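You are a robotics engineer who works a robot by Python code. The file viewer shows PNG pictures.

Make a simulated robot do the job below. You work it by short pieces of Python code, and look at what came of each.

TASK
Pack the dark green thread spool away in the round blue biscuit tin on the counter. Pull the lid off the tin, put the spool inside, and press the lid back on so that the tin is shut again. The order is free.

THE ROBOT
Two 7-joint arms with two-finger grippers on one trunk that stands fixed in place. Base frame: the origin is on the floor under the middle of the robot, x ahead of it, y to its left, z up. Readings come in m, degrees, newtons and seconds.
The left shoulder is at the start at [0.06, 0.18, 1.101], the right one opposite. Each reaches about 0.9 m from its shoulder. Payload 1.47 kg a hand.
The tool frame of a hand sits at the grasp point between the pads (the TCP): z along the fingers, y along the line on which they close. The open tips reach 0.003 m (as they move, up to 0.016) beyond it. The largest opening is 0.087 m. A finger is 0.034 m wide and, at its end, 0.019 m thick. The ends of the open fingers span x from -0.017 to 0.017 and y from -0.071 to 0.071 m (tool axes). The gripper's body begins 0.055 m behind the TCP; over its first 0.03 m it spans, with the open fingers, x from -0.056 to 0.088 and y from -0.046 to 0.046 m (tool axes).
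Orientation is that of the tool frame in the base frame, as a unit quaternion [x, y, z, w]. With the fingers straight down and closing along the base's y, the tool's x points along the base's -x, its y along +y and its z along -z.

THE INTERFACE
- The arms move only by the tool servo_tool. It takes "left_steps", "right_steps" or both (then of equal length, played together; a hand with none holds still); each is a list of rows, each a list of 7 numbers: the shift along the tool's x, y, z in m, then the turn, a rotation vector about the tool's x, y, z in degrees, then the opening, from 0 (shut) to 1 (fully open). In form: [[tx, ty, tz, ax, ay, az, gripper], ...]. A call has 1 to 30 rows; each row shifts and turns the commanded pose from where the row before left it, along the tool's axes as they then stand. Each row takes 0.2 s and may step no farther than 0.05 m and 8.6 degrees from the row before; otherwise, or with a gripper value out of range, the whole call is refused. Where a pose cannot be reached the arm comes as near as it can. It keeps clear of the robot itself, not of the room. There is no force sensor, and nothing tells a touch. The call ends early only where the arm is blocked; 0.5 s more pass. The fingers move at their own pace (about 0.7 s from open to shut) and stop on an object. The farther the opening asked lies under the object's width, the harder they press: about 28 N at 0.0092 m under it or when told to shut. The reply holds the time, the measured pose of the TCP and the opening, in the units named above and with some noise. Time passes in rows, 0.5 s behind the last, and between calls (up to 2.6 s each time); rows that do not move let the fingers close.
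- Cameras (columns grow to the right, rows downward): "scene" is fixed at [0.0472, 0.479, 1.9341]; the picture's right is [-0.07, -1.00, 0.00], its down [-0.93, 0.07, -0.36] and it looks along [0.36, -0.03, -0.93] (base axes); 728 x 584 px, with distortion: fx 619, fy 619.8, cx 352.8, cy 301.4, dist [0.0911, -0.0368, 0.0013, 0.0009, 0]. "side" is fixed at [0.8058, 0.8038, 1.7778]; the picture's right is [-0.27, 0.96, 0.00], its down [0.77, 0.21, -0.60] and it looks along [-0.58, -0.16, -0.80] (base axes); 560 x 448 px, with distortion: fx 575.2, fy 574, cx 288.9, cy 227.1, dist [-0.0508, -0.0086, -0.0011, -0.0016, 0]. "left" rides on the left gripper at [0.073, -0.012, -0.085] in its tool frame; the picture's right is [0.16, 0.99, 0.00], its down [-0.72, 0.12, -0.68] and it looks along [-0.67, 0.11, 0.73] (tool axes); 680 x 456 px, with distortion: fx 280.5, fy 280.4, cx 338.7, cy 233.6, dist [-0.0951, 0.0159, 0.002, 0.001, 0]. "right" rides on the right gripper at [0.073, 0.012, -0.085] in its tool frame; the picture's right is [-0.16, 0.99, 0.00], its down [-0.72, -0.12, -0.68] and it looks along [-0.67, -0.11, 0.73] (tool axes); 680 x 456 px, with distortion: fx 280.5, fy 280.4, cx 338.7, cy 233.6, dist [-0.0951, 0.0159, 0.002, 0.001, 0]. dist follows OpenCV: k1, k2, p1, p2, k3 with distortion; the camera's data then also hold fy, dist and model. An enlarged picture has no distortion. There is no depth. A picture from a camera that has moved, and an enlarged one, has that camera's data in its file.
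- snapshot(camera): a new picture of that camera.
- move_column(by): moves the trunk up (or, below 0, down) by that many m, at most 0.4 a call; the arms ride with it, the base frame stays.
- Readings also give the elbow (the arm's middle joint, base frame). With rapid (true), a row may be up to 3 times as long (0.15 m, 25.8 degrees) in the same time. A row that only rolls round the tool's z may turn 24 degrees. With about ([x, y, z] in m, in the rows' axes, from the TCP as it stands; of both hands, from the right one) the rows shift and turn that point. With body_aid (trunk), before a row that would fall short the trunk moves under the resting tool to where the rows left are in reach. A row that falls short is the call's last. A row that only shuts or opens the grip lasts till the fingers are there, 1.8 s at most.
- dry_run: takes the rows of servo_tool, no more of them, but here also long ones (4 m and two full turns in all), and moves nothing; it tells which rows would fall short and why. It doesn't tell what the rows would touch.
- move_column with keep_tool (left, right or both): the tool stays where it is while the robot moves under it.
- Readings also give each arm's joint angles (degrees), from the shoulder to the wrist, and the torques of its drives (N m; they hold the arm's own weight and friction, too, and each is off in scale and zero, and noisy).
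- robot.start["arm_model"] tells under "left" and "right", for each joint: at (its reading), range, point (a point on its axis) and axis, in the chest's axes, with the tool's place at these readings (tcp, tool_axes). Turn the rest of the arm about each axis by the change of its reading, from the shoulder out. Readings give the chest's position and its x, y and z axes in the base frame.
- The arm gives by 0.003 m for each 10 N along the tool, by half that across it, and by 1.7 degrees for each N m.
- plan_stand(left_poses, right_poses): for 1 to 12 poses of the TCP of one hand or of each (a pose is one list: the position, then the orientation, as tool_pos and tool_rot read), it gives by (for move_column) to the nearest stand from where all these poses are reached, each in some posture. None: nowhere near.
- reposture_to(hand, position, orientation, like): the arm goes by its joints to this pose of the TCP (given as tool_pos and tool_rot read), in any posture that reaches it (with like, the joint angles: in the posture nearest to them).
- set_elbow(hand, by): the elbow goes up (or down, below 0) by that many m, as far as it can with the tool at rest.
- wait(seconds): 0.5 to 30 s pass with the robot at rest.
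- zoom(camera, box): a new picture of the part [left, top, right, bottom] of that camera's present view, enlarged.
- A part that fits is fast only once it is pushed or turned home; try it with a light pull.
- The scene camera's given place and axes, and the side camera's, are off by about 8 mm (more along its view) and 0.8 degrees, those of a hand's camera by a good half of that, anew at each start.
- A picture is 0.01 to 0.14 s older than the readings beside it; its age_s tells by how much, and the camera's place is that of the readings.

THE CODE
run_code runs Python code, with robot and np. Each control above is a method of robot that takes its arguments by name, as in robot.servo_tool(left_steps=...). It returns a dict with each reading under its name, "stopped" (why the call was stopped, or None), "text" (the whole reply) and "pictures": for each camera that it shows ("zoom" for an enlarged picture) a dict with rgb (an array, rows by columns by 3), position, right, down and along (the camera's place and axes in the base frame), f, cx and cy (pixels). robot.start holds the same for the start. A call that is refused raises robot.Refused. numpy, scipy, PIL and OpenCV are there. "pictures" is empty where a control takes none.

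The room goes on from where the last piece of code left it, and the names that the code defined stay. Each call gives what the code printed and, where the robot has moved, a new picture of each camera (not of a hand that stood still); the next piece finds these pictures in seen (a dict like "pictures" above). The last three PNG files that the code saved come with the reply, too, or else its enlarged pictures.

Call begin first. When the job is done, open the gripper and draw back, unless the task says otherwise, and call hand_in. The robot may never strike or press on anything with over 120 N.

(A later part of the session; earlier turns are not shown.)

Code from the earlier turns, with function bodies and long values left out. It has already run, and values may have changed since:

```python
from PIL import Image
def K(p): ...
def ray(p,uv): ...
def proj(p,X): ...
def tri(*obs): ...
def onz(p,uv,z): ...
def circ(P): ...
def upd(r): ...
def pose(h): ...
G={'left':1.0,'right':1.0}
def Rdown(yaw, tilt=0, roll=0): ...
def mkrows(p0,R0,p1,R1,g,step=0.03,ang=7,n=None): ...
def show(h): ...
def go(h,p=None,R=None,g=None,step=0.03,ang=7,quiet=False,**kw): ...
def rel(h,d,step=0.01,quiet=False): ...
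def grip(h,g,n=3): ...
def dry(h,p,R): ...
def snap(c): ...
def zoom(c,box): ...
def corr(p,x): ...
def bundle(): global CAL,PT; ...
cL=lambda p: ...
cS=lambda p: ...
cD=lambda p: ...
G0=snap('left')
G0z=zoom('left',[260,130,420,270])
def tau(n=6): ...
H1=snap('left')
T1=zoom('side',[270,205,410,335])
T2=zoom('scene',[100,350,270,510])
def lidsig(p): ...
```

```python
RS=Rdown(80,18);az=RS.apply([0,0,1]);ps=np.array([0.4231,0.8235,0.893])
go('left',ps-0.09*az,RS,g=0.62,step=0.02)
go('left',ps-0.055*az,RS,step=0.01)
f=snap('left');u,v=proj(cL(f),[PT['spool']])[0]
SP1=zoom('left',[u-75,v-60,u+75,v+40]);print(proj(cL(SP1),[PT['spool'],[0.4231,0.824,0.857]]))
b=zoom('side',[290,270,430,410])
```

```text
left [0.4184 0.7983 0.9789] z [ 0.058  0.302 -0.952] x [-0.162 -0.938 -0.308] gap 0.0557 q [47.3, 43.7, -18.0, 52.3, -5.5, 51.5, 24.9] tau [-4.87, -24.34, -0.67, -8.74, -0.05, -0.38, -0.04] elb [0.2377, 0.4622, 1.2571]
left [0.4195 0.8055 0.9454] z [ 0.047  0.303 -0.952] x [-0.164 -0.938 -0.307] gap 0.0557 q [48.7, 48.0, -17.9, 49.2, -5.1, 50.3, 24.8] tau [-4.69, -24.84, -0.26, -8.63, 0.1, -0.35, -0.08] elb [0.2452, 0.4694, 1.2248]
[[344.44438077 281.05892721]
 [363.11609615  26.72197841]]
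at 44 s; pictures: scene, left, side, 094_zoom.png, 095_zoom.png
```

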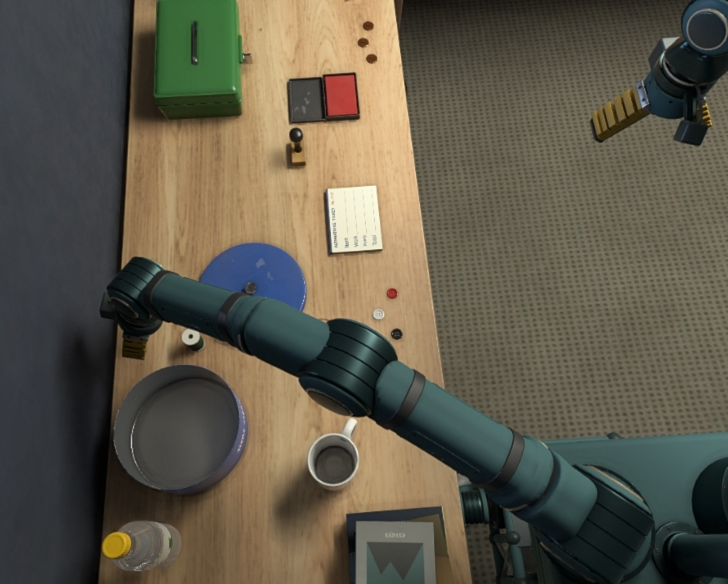

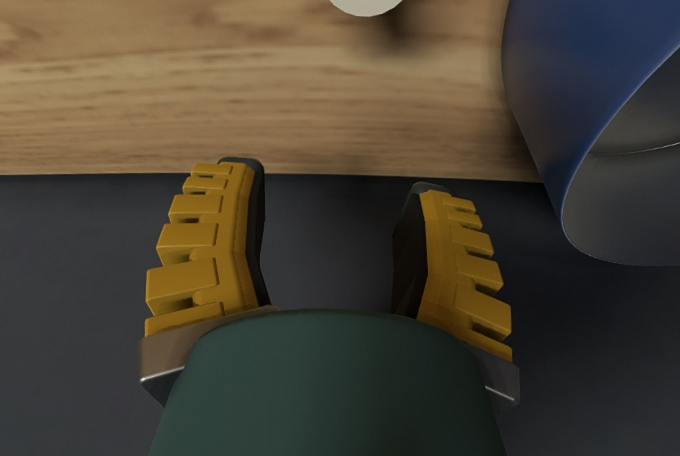

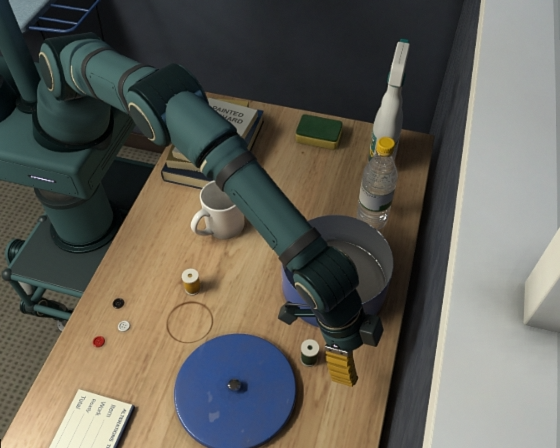

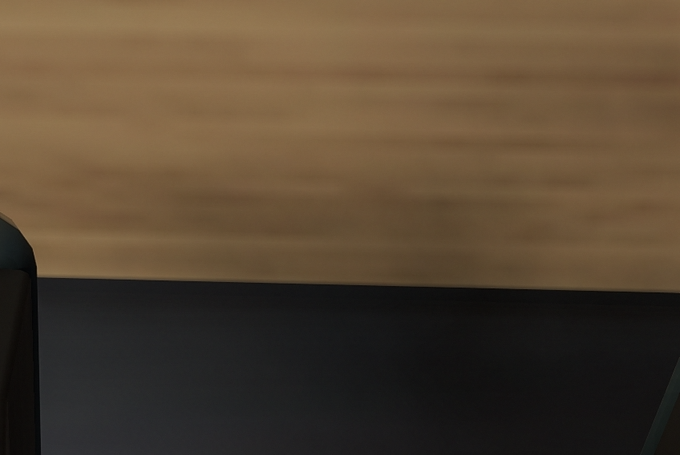

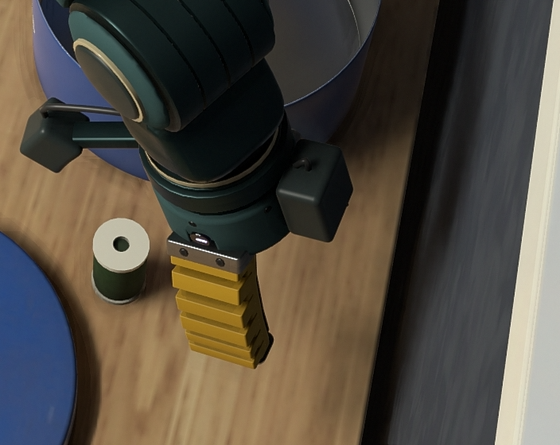

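```python
print(tri((cD(b),(121,244)),(cS(seen['scene']),(190,337))))
go('left',ps-0.11*az,RS,step=0.015)
go('left',[0.41,0.70,0.995],Rdown(80,8),step=0.02)
f=snap('left');est=onz(cD(b),(121,244),0.903);u,v=proj(cL(f),[est])[0]
SP1=zoom('left',[u-75,v-60,u+75,v+40]);print(est,proj(cL(SP1),[est]))
b2=zoom('side',[260,290,400,400])
```

```text
(array([0.41  , 0.7333, 0.9016]), [0.0006, 0.0006])
left [0.4178 0.7905 0.9979] z [ 0.052  0.313 -0.948] x [-0.171 -0.933 -0.318] gap 0.0557 q [45.6, 41.1, -19.0, 54.7, -6.5, 51.6, 25.2] tau [-4.25, -23.41, -0.35, -9.24, 0.07, -0.22, -0.04] elb [0.2347, 0.4528, 1.2673]
left [0.4098 0.6986 0.995 ] z [ 0.029  0.133 -0.991] x [-0.17  -0.976 -0.136] gap 0.0557 q [41.0, 31.8, -17.0, 72.8, -7.3, 53.0, 29.3] tau [-3.65, -20.36, 0.52, -8.36, 0.15, 0.0, -0.08] elb [0.2201, 0.4256, 1.3205]
[0.4109 0.7329 0.903 ] [[344.78720217 279.78081176]]
at 47 s; pictures: scene, left, side, 100_zoom.png, 101_zoom.png
```

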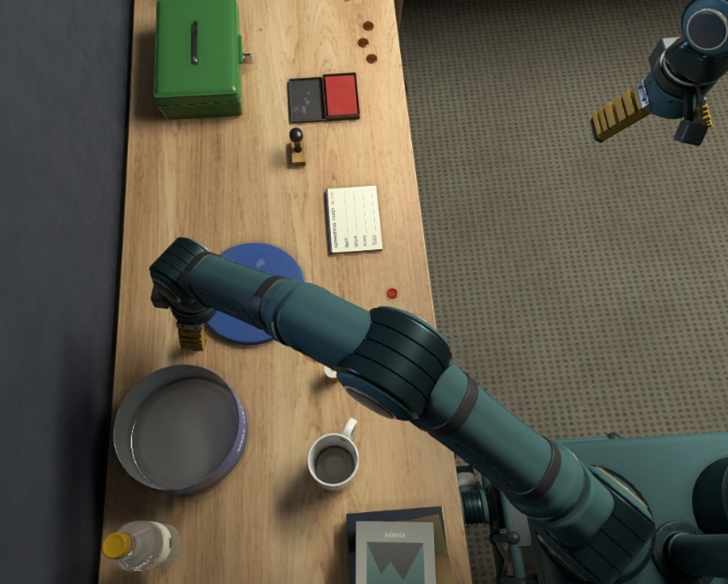

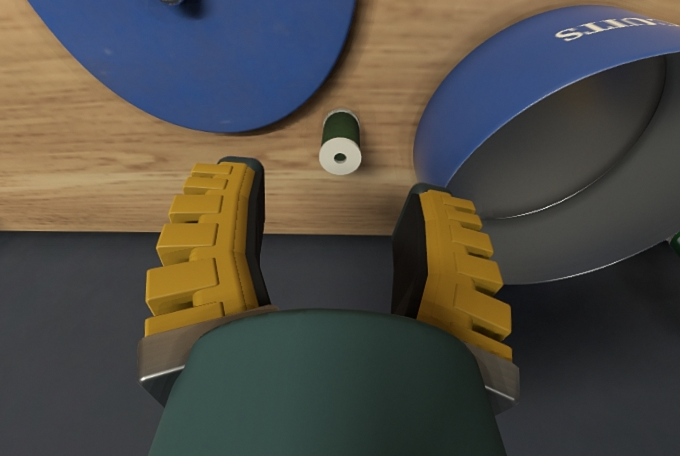

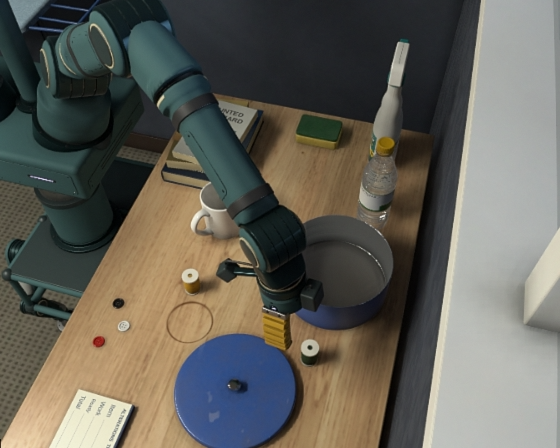

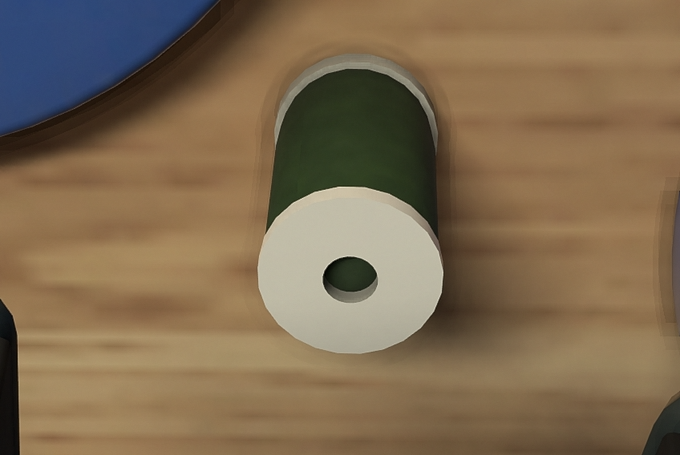

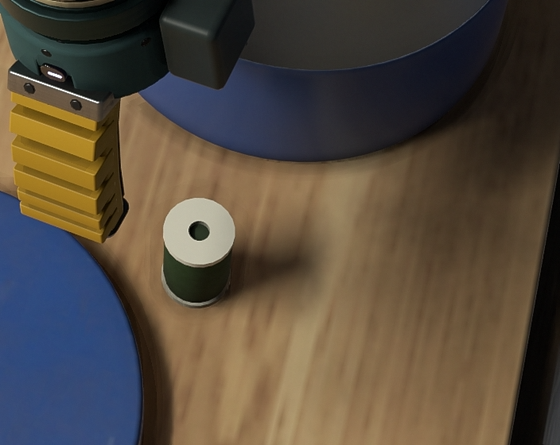

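```python
print(onz(cL(SP1),(350,279),0.9025),tri((cL(SP1),(350,279)),(cD(b2),(199,230))))
RS=Rdown(-20);ps=np.array([0.4103,0.7333,0.895])
dry('left',ps,RS)
go('left',[0.41,0.7333,0.995],RS,g=0.58,step=0.02,ang=8)
go('left',[0.4103,0.7333,0.945],RS,step=0.012)
f=snap('left');est=np.array([0.4103,0.7333,0.9025]);u,v=proj(cL(f),[est])[0]
SP2=zoom('left',[u-75,v-60,u+75,v+40]);print(est,proj(cL(SP2),[est]))
b2=zoom('side',[260,280,400,400])
```

```text
[0.4101 0.7331 0.9025] (array([0.4102, 0.7329, 0.9026]), [0.0002, 0.0002])
every row is in reach
left [0.41   0.7345 0.9939] z [-0.004  0.001 -1.   ] x [-0.938  0.347  0.004] gap 0.0522 q [56.6, 40.9, 4.7, 52.0, -15.7, 71.5, -70.8] tau [-4.28, -24.04, 1.7, -8.34, 0.12, 0.08, 0.0] elb [0.2093, 0.4726, 1.2622]
left [0.4104 0.7331 0.9443] z [ 0.008 -0.003 -1.   ] x [-0.943  0.333 -0.008] gap 0.0522 q [57.4, 43.8, 4.3, 54.7, -15.4, 65.6, -69.9] tau [-4.46, -24.17, 1.64, -8.38, 0.05, 0.08, -0.02] elb [0.2097, 0.4792, 1.2443]
[0.4103 0.7333 0.9025] [[342.69669875 282.89604976]]
at 51 s; pictures: scene, left, side, 107_zoom.png, 108_zoom.png
```

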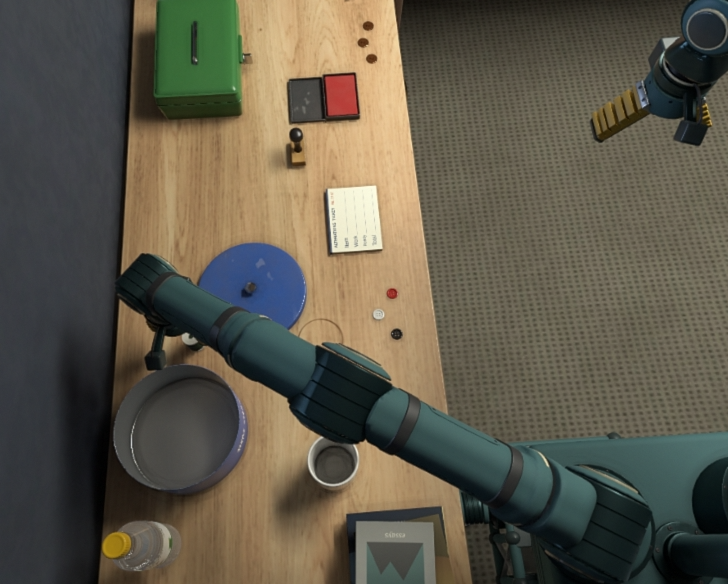

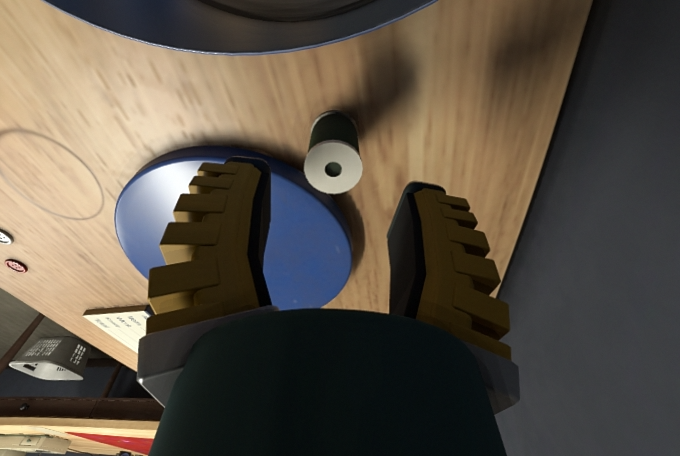

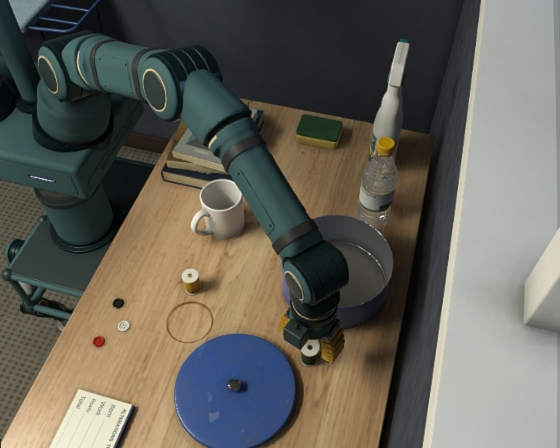

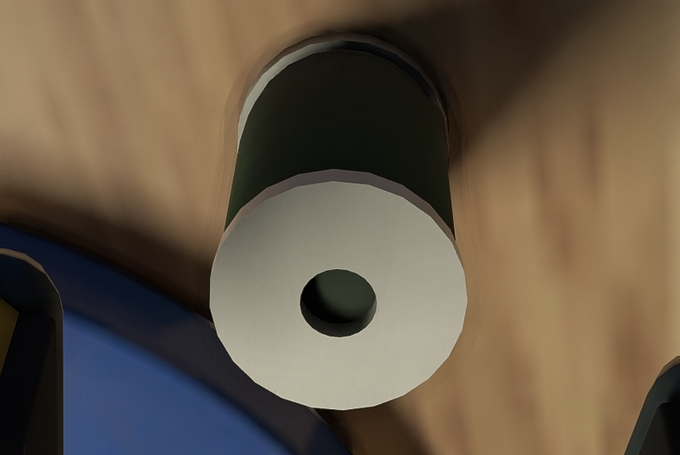

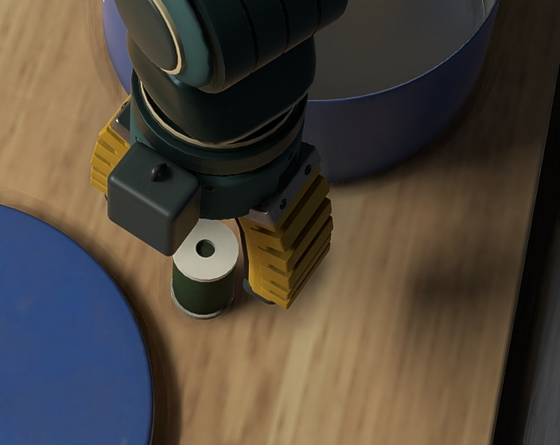

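```python
e=onz(cL(SP2),(338,303),0.9025);print(e, tri((cL(SP1),(350,279)),(cL(SP2),(338,303))))
ps=np.array([0.4112,0.7328,0.896])
go('left',ps,RS,step=0.007)
a=snap('left')
grip('left',0.38,2);grip('left',0.2,3)
SG=pose('left');c=snap('left')
go('left',ps+[0,0,0.03],RS,step=0.006)
Image.fromarray(np.hstack([a['rgb'],c['rgb']])).save('a.png')
```

```text
[0.4128 0.7323 0.9025] (array([0.4107, 0.7322, 0.9047]), [0.0009, 0.0009])
left [0.4109 0.7319 0.8975] z [-0.004  0.001 -1.   ] x [-0.94   0.341  0.004] gap 0.0522 q [57.8, 47.7, 3.8, 55.1, -16.0, 61.4, -70.0] tau [-4.07, -25.12, 1.54, -7.55, 0.14, -0.02, -0.02] elb [0.2171, 0.4893, 1.2163]
left [0.4104 0.7326 0.8985] z [-0.004  0.001 -1.   ] x [-0.94   0.341  0.004] gap 0.0347 q [57.8, 47.6, 3.7, 55.5, -16.0, 61.2, -69.9] tau [-4.29, -24.66, 1.67, -7.82, 0.17, 0.08, -0.05] elb [0.2194, 0.4852, 1.2182]
left [0.4106 0.7318 0.8984] z [-0.002  0.    -1.   ] x [-0.937  0.348  0.002] gap 0.0233 q [57.8, 47.5, 3.8, 55.5, -16.1, 61.2, -70.2] tau [-4.13, -23.46, 1.36, -6.8, 0.17, 0.04, -0.01] elb [0.2194, 0.4852, 1.2182]
left [0.4118 0.7344 0.9242] z [-0.002  0.    -1.   ] x [-0.94   0.341  0.002] gap 0.0227 q [57.3, 45.8, 3.8, 54.3, -15.7, 64.1, -70.0] tau [-4.28, -24.81, 1.59, -7.79, 0.14, 0.02, -0.03] elb [0.2173, 0.4821, 1.2274]
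at 57 s; pictures: scene, left, side, a.png
```

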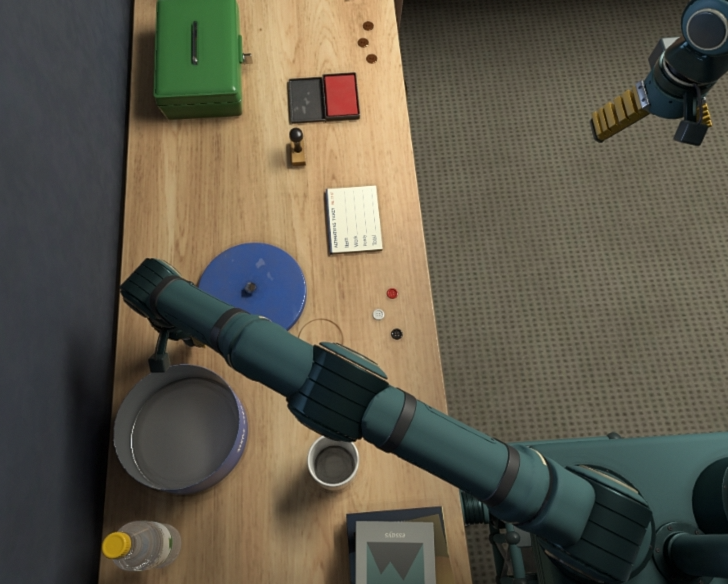

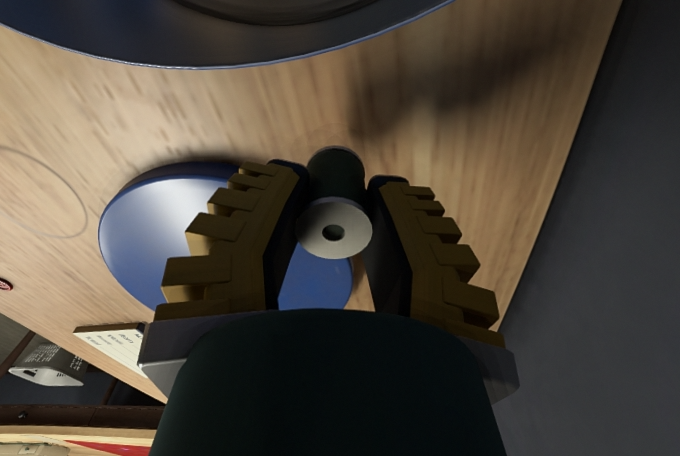

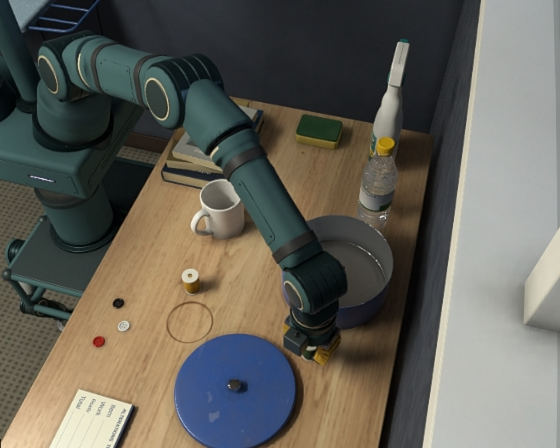

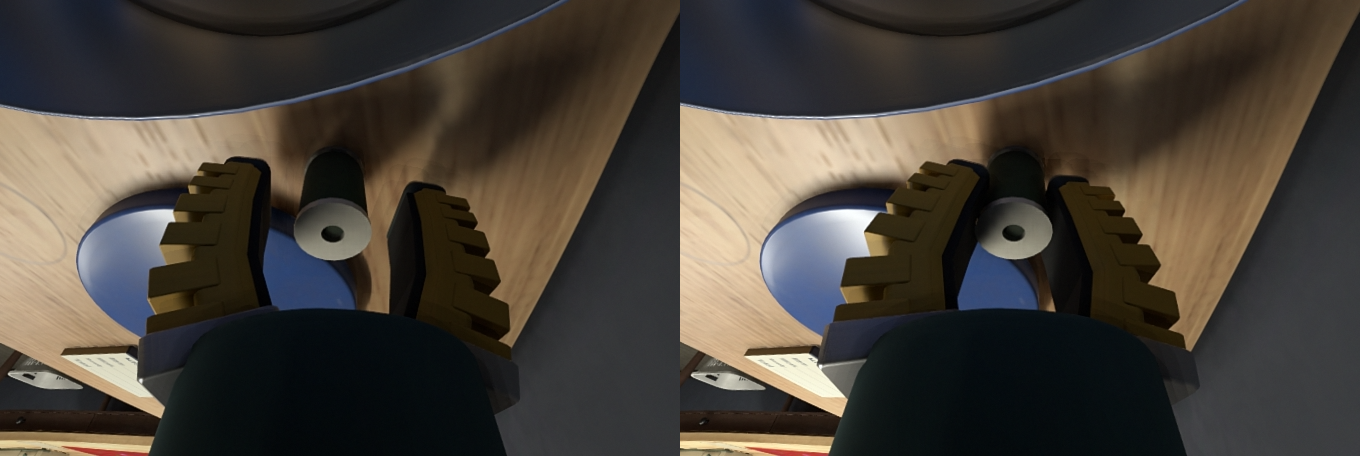

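```python
go('left',[0.411,0.733,1.02],RS,step=0.015)
RT=Rdown(60)
go('left',[0.256,0.745,1.02],RT,step=0.02,ang=7)
TI=snap('left')
t1=zoom('side',[270,205,410,335])
```

```text
left [0.4119 0.7329 1.0219] z [-0.002  0.    -1.   ] x [-0.94   0.341  0.002] gap 0.0227 q [55.6, 39.4, 3.9, 50.5, -15.1, 74.5, -70.7] tau [-4.26, -23.9, 1.6, -8.67, 0.16, 0.14, -0.06] elb [0.2087, 0.4658, 1.27]
left [0.2549 0.7439 1.019 ] z [ 0.006 -0.006 -1.   ] x [-0.498 -0.867  0.002] gap 0.0227 q [62.8, 26.0, -8.8, 72.9, -2.9, 62.7, -9.1] tau [-2.95, -20.88, 0.43, -8.47, 0.1, 0.15, -0.06] elb [0.1415, 0.4512, 1.3348]
at 61 s; pictures: scene, left, side, 120_zoom.png
```

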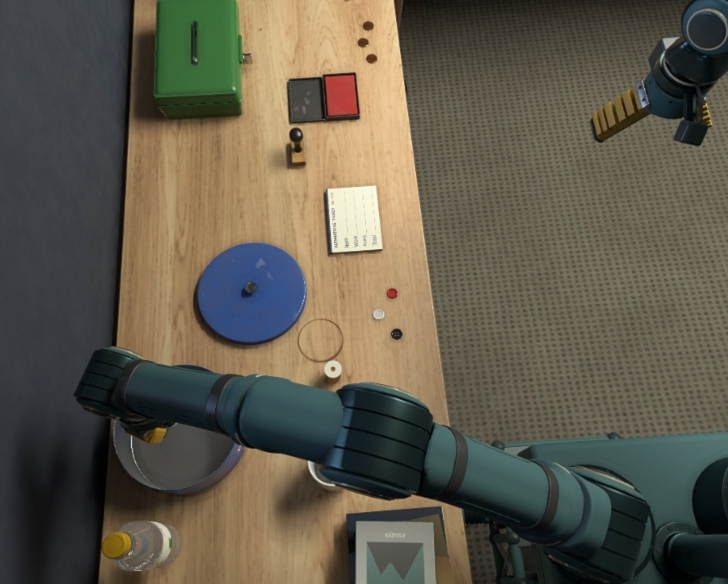

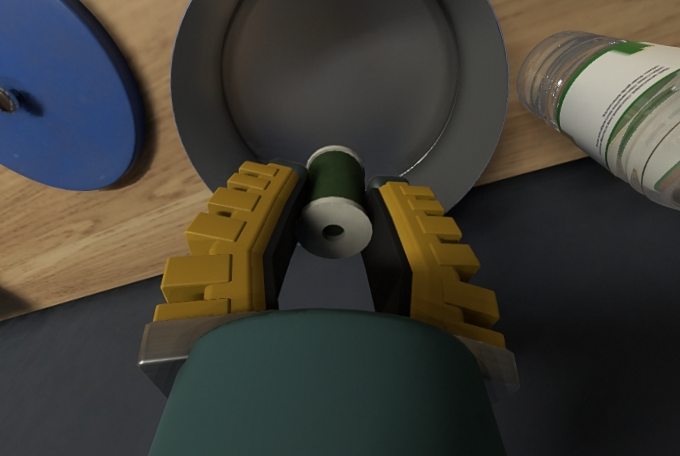

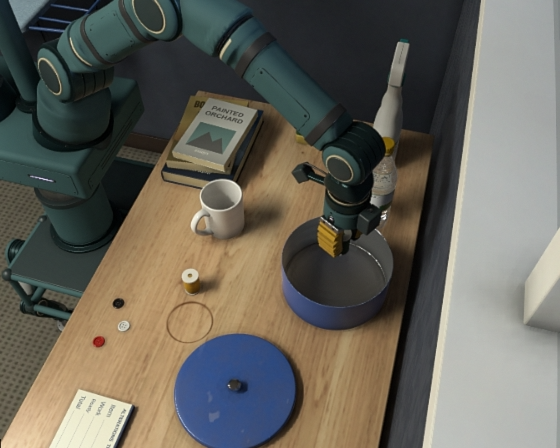

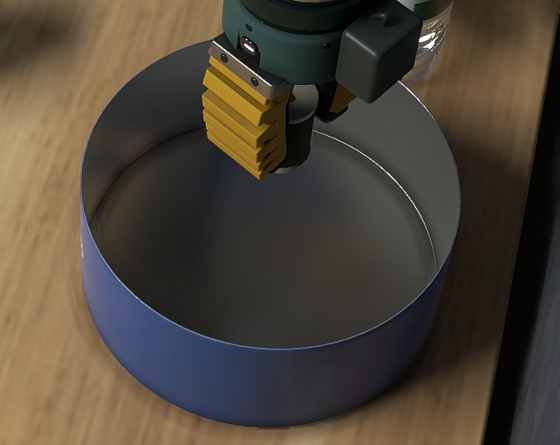

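```python
for z in (0.857,0.861,0.865):
    print(z,circ([onz(cD(T1),uv,z) for uv in [(260,121),(130,165),(93,218),(380,165),(432,245),(190,131),(330,136)]]),circ([onz(cS(T2),uv,z) for uv in [(390,100),(300,124),(210,203),(172,320),(200,430),(500,133),(250,487)]]))
for z in (0.94,0.943,0.946):
    print('rim',z,circ([onz(cD(T1),uv,z) for uv in [(268,34),(80,190),(461,195),(272,349),(135,297),(400,313),(130,83)]]),circ([onz(cS(T2),uv,z) for uv in [(350,54),(108,300),(559,240),(310,504),(200,113),(470,440),(160,440),(490,103)]]))
go('left',[0.256,0.745,0.93],RT,step=0.012)
go('left',[0.256,0.745,0.908],RT,step=0.005)
tiles=[]
for i in range(4):
    upd(robot.servo_tool(left_steps=[[0,0,0.002,0,0,0,G['left']]]))
    show('left');tiles.append(zoom('left',[270,120,410,270])['rgb'][:,150:530])
Image.fromarray(np.hstack(tiles)).save('a.png')
```

```text
0.857 (array([0.2498, 0.7412]), np.float64(0.0971), np.float64(0.0002)) (array([0.2521, 0.7427]), np.float64(0.0971), np.float64(0.0007))
0.861 (array([0.2522, 0.7414]), np.float64(0.0967), np.float64(0.0002)) (array([0.2513, 0.7417]), np.float64(0.0968), np.float64(0.0007))
0.865 (array([0.2546, 0.7417]), np.float64(0.0962), np.float64(0.0002)) (array([0.2506, 0.7408]), np.float64(0.0964), np.float64(0.0007))
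rim 0.94 (array([0.2509, 0.7413]), np.float64(0.0975), np.float64(0.0006)) (array([0.2518, 0.7418]), np.float64(0.0979), np.float64(0.0004))
rim 0.943 (array([0.2528, 0.7416]), np.float64(0.0972), np.float64(0.0006)) (array([0.2512, 0.741 ]), np.float64(0.0976), np.float64(0.0004))
rim 0.946 (array([0.2548, 0.7418]), np.float64(0.0969), np.float64(0.0006)) (array([0.2506, 0.7403]), np.float64(0.0973), np.float64(0.0004))
left [0.2556 0.7462 0.9288] z [-0.005  0.004 -1.   ] x [-0.5   -0.866 -0.001] gap 0.0227 q [63.6, 33.2, -9.2, 75.7, -2.4, 52.4, -9.3] tau [-2.63, -22.16, 0.12, -7.41, 0.11, -0.04, -0.05] elb [0.1543, 0.4739, 1.2946]
left [0.2568 0.7437 0.9082] z [ 0.003 -0.001 -1.   ] x [-0.5   -0.866 -0.001] gap 0.0227 q [64.2, 35.0, -8.9, 76.0, -1.7, 50.2, -9.8] tau [-2.62, -22.76, 0.03, -7.8, 0.17, 0.07, -0.03] elb [0.1612, 0.4783, 1.2819]
left [0.2569 0.745  0.9057] z [ 0.003 -0.001 -1.   ] x [-0.5   -0.866 -0.001] gap 0.0227 q [64.2, 35.2, -8.9, 76.0, -1.7, 50.0, -9.8] tau [-2.33, -22.24, 0.19, -7.45, 0.16, 0.01, -0.08] elb [0.1585, 0.4773, 1.2844]
left [0.2572 0.7447 0.904 ] z [ 0.003 -0.001 -1.   ] x [-0.5   -0.866 -0.001] gap 0.0227 q [64.2, 35.4, -8.9, 76.0, -1.7, 49.9, -9.8] tau [-2.21, -22.69, 0.15, -7.21, 0.18, -0.01, -0.08] elb [0.1605, 0.4808, 1.2821]
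left [0.2563 0.7456 0.9023] z [ 0.003 -0.001 -1.   ] x [-0.5   -0.866 -0.001] gap 0.0233 q [64.3, 35.6, -8.9, 76.0, -1.6, 49.7, -9.8] tau [-1.97, -22.07, 0.3, -7.28, 0.24, 0.21, -0.11] elb [0.1591, 0.482, 1.2847]
left [0.2563 0.7456 0.9021] z [ 0.003 -0.001 -1.   ] x [-0.5   -0.866 -0.001] gap 0.0237 q [64.3, 35.7, -8.9, 75.9, -1.6, 49.6, -9.8] tau [-2.06, -19.77, 0.2, -6.53, 0.23, -0.01, -0.07] elb [0.1591, 0.482, 1.2847]
at 66 s; pictures: scene, left, side, a.png
```

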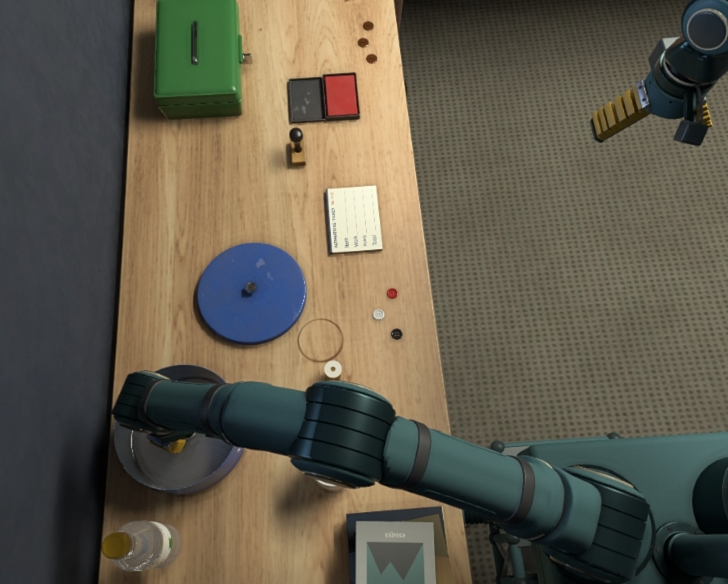

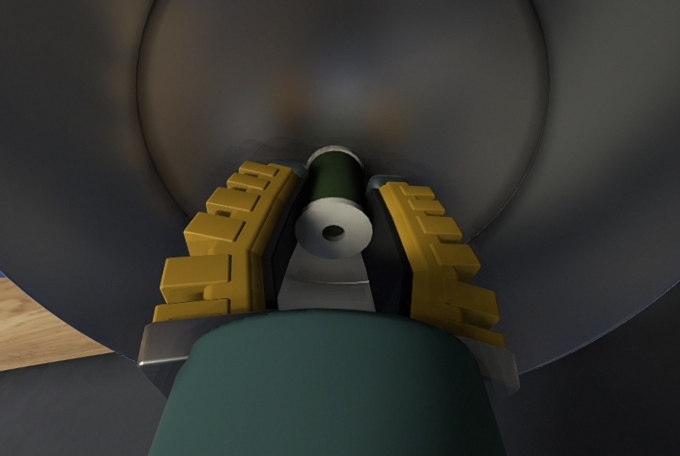

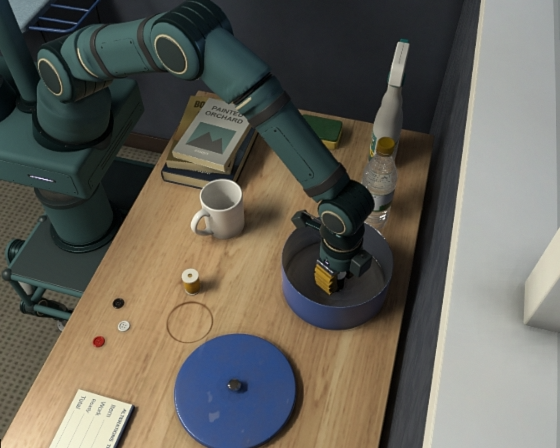

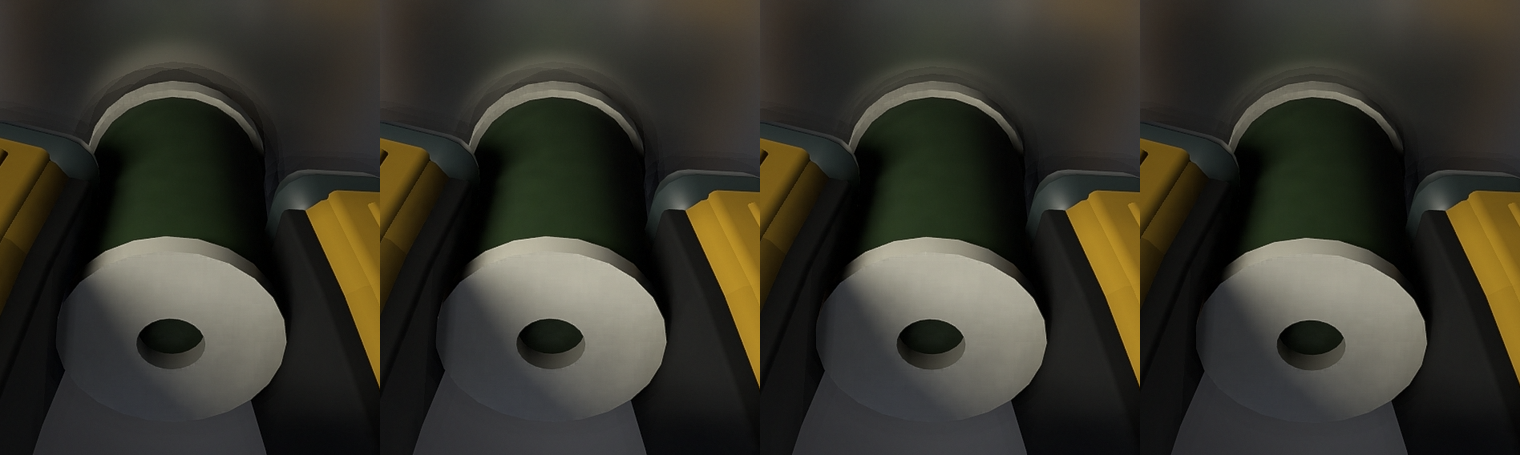

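```python
upd(robot.servo_tool(left_steps=[[0,0,-0.001,0,0,0,0.28],[0,0,0,0,0,0,0.36],[0,0,0,0,0,0,0.45],[0,0,0,0,0,0,0.55],[0,0,0,0,0,0,0.55]]));G['left']=0.55
go('left',[0.256,0.745,1.01],RT,step=0.012)
IN1=snap('left')
go('left',[0.2517,0.70,1.05],Rdown(90),step=0.02)
IN2=snap('left')
go('left',[0.5005,0.6295,1.02],Rdown(90),step=0.025)
go('left',[0.5005,0.6295,0.935],Rdown(90),g=0.45,step=0.015)
kn2=np.array([0.5005,0.6295,0.890])
f=snap('left');u,v=proj(cL(f),[kn2])[0]
K2=zoom('left',[u-60,v-40,u+60,v+40]);print(proj(cL(K2),[kn2]))
Image.fromarray(np.hstack([IN1['rgb'],IN2['rgb']])).save('a.png');Image.fromarray(K2['rgb']).save('b.png')
```

```text
left [0.2569 0.7444 1.01  ] z [ 0.003 -0.001 -1.   ] x [-0.5   -0.866 -0.001] gap 0.0497 q [61.9, 26.7, -9.8, 73.4, -2.5, 61.3, -9.2] tau [-2.4, -21.05, 0.41, -8.44, 0.15, 0.13, -0.05] elb [0.1474, 0.4527, 1.3283]
left [0.2516 0.6988 1.0505] z [-0.001  0.007 -1.   ] x [ 0.003 -1.    -0.007] gap 0.0497 q [54.0, 17.3, -16.2, 84.0, -2.9, 60.1, 22.4] tau [-1.58, -18.14, 0.32, -8.4, 0.25, 0.13, -0.11] elb [0.1371, 0.4111, 1.3752]
left [0.4994 0.6286 1.0189] z [-0.004 -0.004 -1.   ] x [-0.01  -1.     0.004] gap 0.0497 q [34.8, 36.9, -11.6, 61.8, -8.1, 68.5, 48.4] tau [-5.13, -22.37, 1.1, -8.19, 0.29, -0.01, -0.09] elb [0.2613, 0.412, 1.3004]
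left [0.5006 0.629  0.934 ] z [ 0.003 -0.006 -1.   ] x [-0.003 -1.     0.006] gap 0.0415 q [37.0, 42.6, -11.8, 65.3, -6.9, 58.7, 48.2] tau [-5.38, -22.54, 0.78, -8.2, 0.17, -0.03, -0.04] elb [0.2725, 0.4252, 1.2725]
[[344.65640733 237.55582495]]
at 76 s; pictures: scene, left, side, a.png, b.png
```

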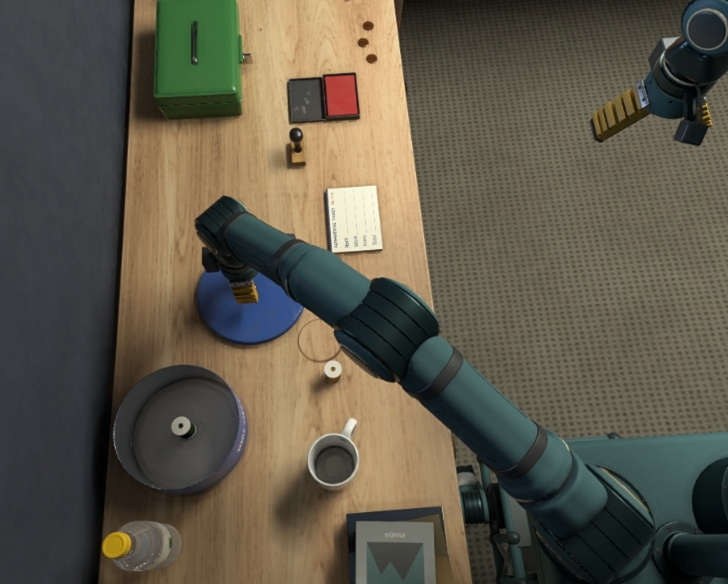

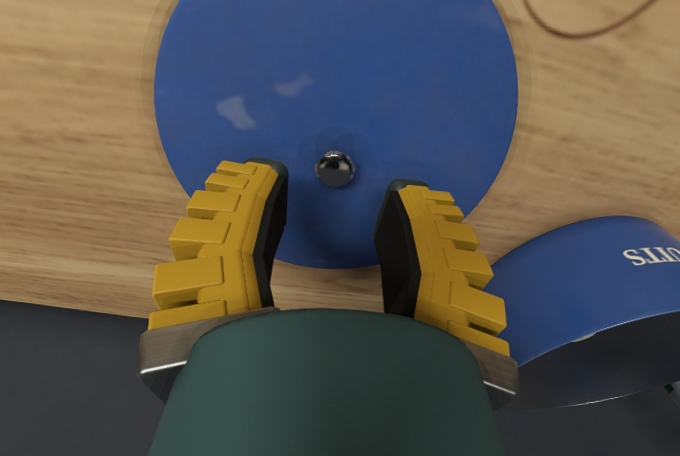

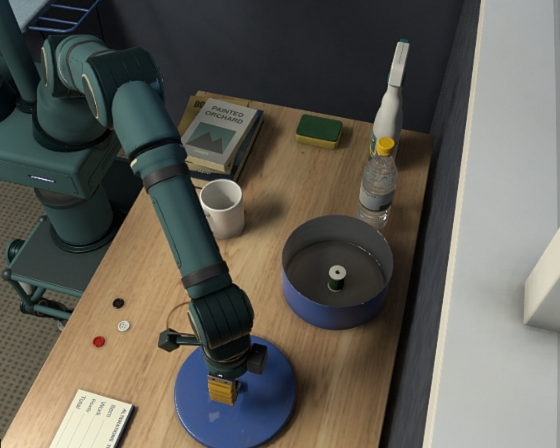

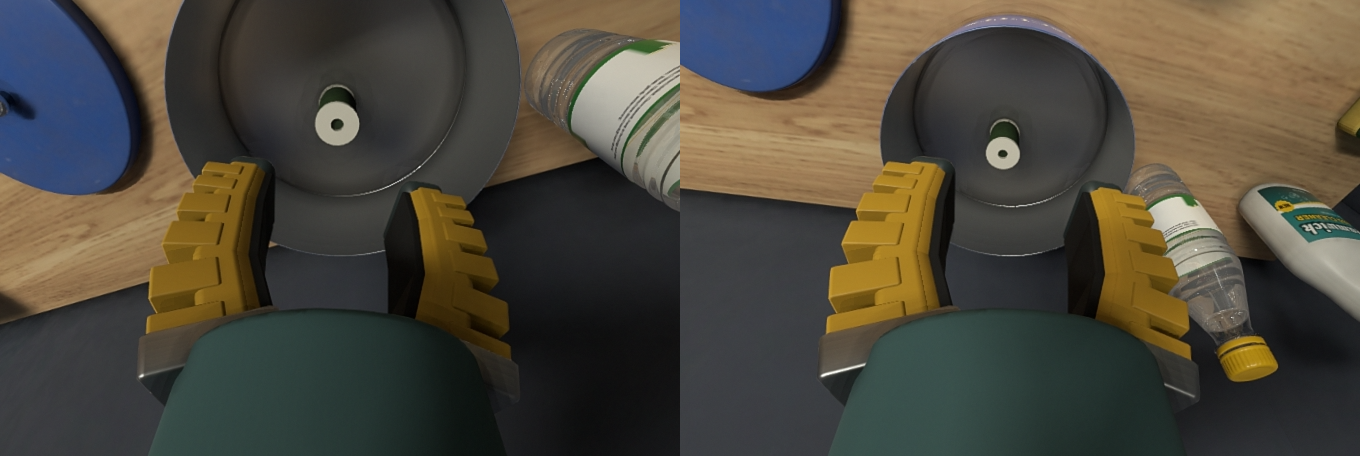

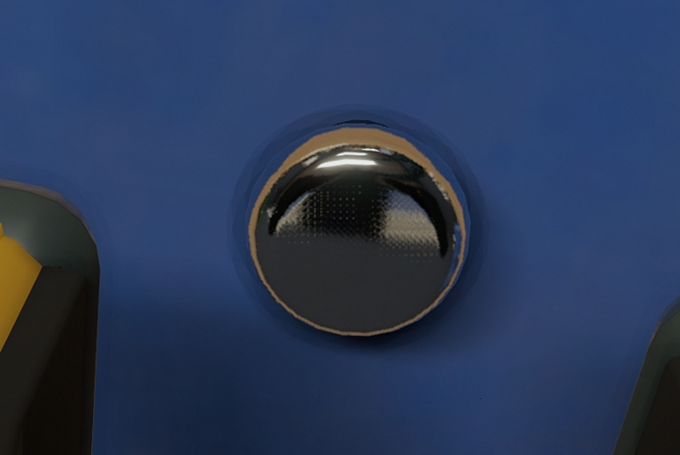

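```python
print(onz(cL(K2),(358,230),0.890))
go('left',[0.5000,0.6295,0.91],Rdown(90),step=0.007)
go('left',[0.5000,0.6295,0.8955],Rdown(90),step=0.004)
grip('left',0.28,2);grip('left',0.0,3)
GP2=pose('left')
G1=snap('left');G1z=zoom('left',[260,130,420,270])
go('left',[0.5000,0.6295,0.93],Rdown(90),step=0.005)
G2=snap('left');G2z=zoom('left',[260,130,420,270])
print(lidsig(G0),lidsig(G1),lidsig(G2))
Image.fromarray(np.hstack([G0z['rgb'],G2z['rgb']])).save('a.png')
```

```text
[0.4994 0.6285 0.89  ]
left [0.4992 0.6309 0.9107] z [ 0.004  0.004 -1.   ] x [ 0.01  -1.    -0.004] gap 0.0415 q [37.4, 44.4, -12.1, 65.9, -6.8, 55.8, 48.6] tau [-5.25, -22.73, 0.71, -7.79, 0.22, -0.01, -0.04] elb [0.2776, 0.426, 1.2597]
left [0.4996 0.6294 0.8969] z [-0.003  0.006 -1.   ] x [-0.    -1.    -0.006] gap 0.0415 q [37.4, 46.0, -12.2, 65.6, -7.0, 55.0, 48.5] tau [-5.68, -22.83, 0.69, -7.57, 0.18, -0.03, -0.03] elb [0.2831, 0.4272, 1.2521]
left [0.4995 0.6293 0.8969] z [-0.003  0.006 -1.   ] x [-0.    -1.    -0.006] gap 0.0261 q [37.4, 46.0, -12.2, 65.6, -7.0, 55.0, 48.5] tau [-5.64, -22.89, 0.76, -7.84, 0.17, 0.08, -0.04] elb [0.2831, 0.4272, 1.2521]
left [0.5003 0.63   0.8994] z [-0.003  0.006 -1.   ] x [-0.    -1.    -0.006] gap 0.0057 q [37.4, 45.8, -12.2, 65.6, -7.0, 55.0, 48.5] tau [-5.11, -20.74, 0.74, -6.62, 0.23, 0.0, -0.07] elb [0.2844, 0.4281, 1.2518]
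left [0.4999 0.6285 0.9259] z [-0.004 -0.001 -1.   ] x [ 0.    -1.     0.001] gap 0.0032 q [36.7, 43.4, -12.3, 65.4, -6.9, 58.1, 48.3] tau [-6.01, -24.0, 0.56, -8.17, 0.17, 0.15, -0.08] elb [0.276, 0.4231, 1.2672]
[116, 553, 103, 567, 102, 569] [126, 541, 111, 557, 109, 559] [125, 540, 110, 555, 108, 557]
at 82 s; pictures: scene, left, side, a.png
```

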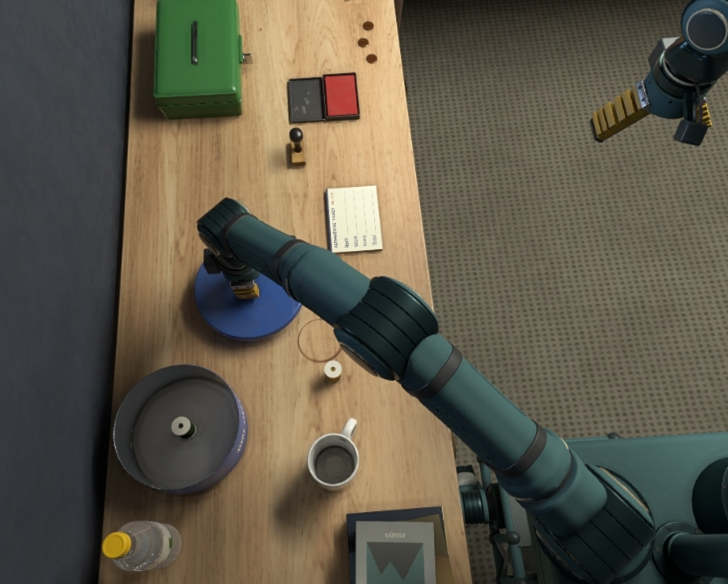

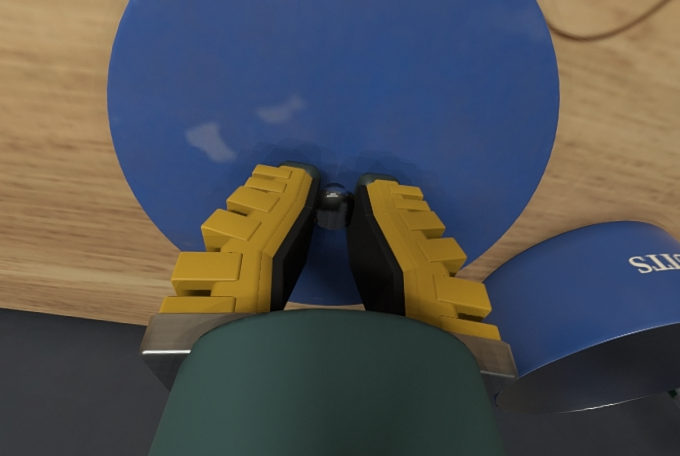

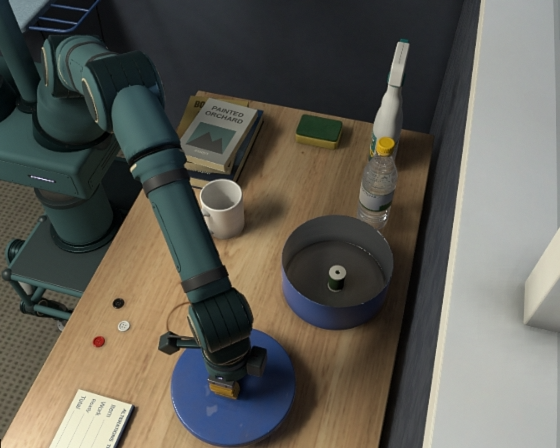

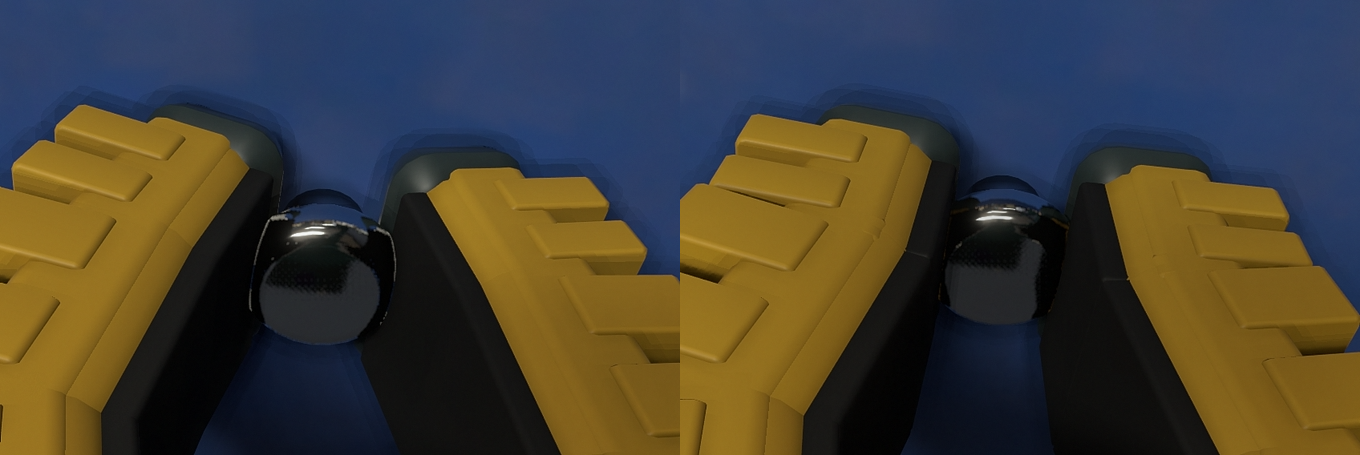

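```python
go('left',[0.5000,0.6295,0.908],Rdown(90),step=0.005)
go('left',[0.5000,0.6295,0.8995],Rdown(90),step=0.002)
upd(robot.servo_tool(left_steps=[[0,0,0,0,0,0,g] for g in (0.1,0.2,0.3,0.4,0.4)]));G['left']=0.4
show('left')
go('left',[0.5000,0.6295,0.894],Rdown(90),step=0.002)
a=zoom('left',[260,130,420,270]);print(lidsig(snap('left')))
```

```text
left [0.5005 0.6305 0.9082] z [ 0.003 -0.003 -1.   ] x [-0.    -1.     0.003] gap 0.0032 q [37.5, 44.9, -12.1, 65.5, -6.3, 56.0, 47.9] tau [-5.46, -23.57, 0.86, -8.48, 0.18, -0.05, -0.1] elb [0.2799, 0.4266, 1.2585]
left [0.4999 0.6278 0.9013] z [ 0.004 -0.001 -1.   ] x [-0.    -1.     0.001] gap 0.0026 q [37.5, 45.4, -12.1, 66.0, -6.3, 55.0, 47.9] tau [-6.08, -23.74, 0.47, -7.76, 0.13, 0.0, -0.02] elb [0.2802, 0.4276, 1.2579]
left [0.4995 0.6282 0.9018] z [-0.003  0.    -1.   ] x [ 0. -1.  0.] gap 0.0365 q [37.4, 45.5, -12.4, 65.6, -6.6, 55.5, 48.1] tau [-5.49, -23.0, 0.79, -7.99, 0.16, 0.08, -0.06] elb [0.2861, 0.4273, 1.2563]
left [0.5002 0.6311 0.8951] z [ 0.007  0.001 -1.   ] x [ 0.    -1.    -0.001] gap 0.0365 q [37.8, 46.2, -12.1, 65.5, -6.2, 54.5, 47.8] tau [-5.54, -21.08, 0.95, -6.68, 0.31, 0.16, -0.08] elb [0.2824, 0.4289, 1.2483]
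[119, 552, 105, 566, 103, 568]
at 88 s; pictures: scene, left, side, 157_zoom.png
```

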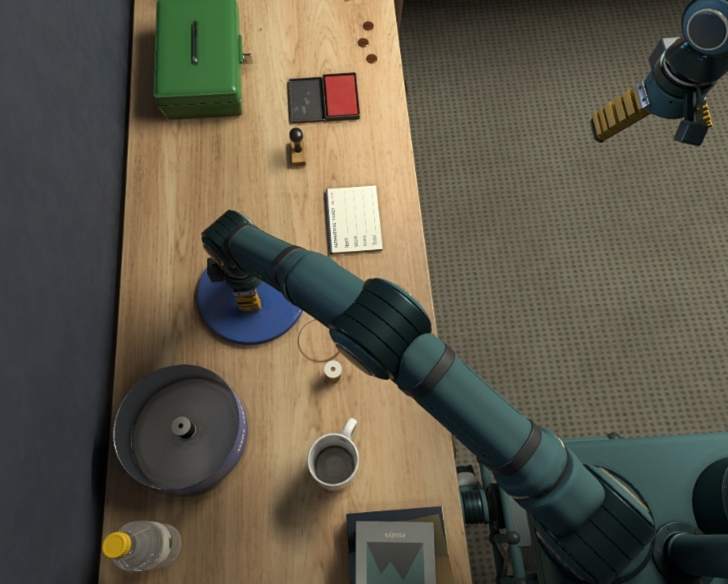

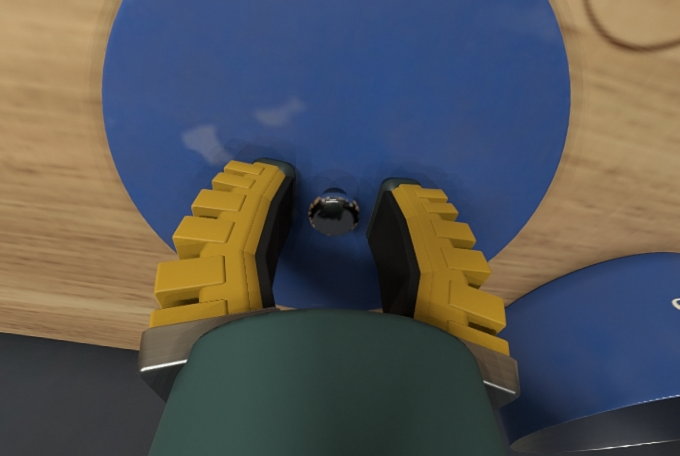

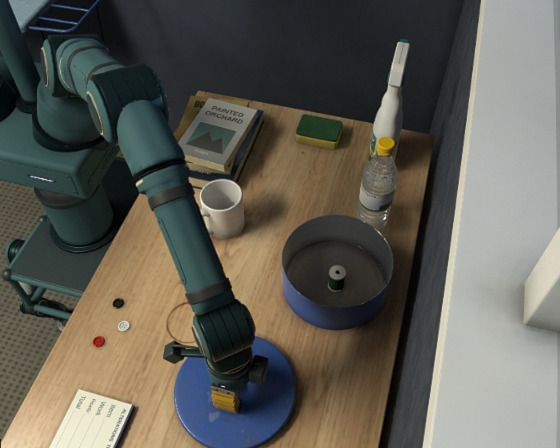

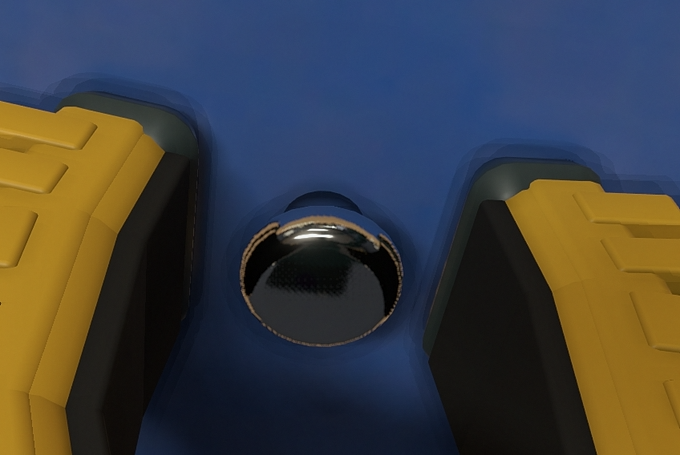

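```python
upd(robot.servo_tool(left_steps=[[0,0,-0.0004,0,0,0,0.3]]+[[0,0,0,0,0,0,g] for g in (0.22,0.16,0.10,0.10,0.10)]));G['left']=0.10
show('left');print(lidsig(snap('left')))
go('left',[0.5000,0.6300,0.93],Rdown(90),step=0.005)
G2=snap('left');G2z=zoom('left',[260,130,420,270])
print(lidsig(G0),lidsig(G2))
Image.fromarray(np.hstack([G0z['rgb'],G2z['rgb']])).save('a.png')
```

```text
left [0.5003 0.6308 0.8948] z [ 0.001  0.001 -1.   ] x [ 0.    -1.    -0.001] gap 0.0148 q [37.7, 46.2, -12.2, 65.5, -6.3, 54.6, 47.9] tau [-5.37, -22.31, 0.69, -7.62, 0.16, 0.11, -0.04] elb [0.2833, 0.4295, 1.2501]
[118, 551, 104, 566, 102, 568]
left [0.5014 0.6288 0.9285] z [ 0.001  0.001 -1.   ] x [ 0.    -1.    -0.001] gap 0.014 q [36.6, 43.1, -12.6, 65.5, -6.4, 57.8, 48.0] tau [-5.62, -22.82, 0.71, -8.41, 0.16, 0.09, -0.06] elb [0.2767, 0.4229, 1.2665]
[116, 553, 103, 567, 102, 569] [119, 550, 104, 565, 102, 567]
at 92 s; pictures: scene, left, side, a.png
```

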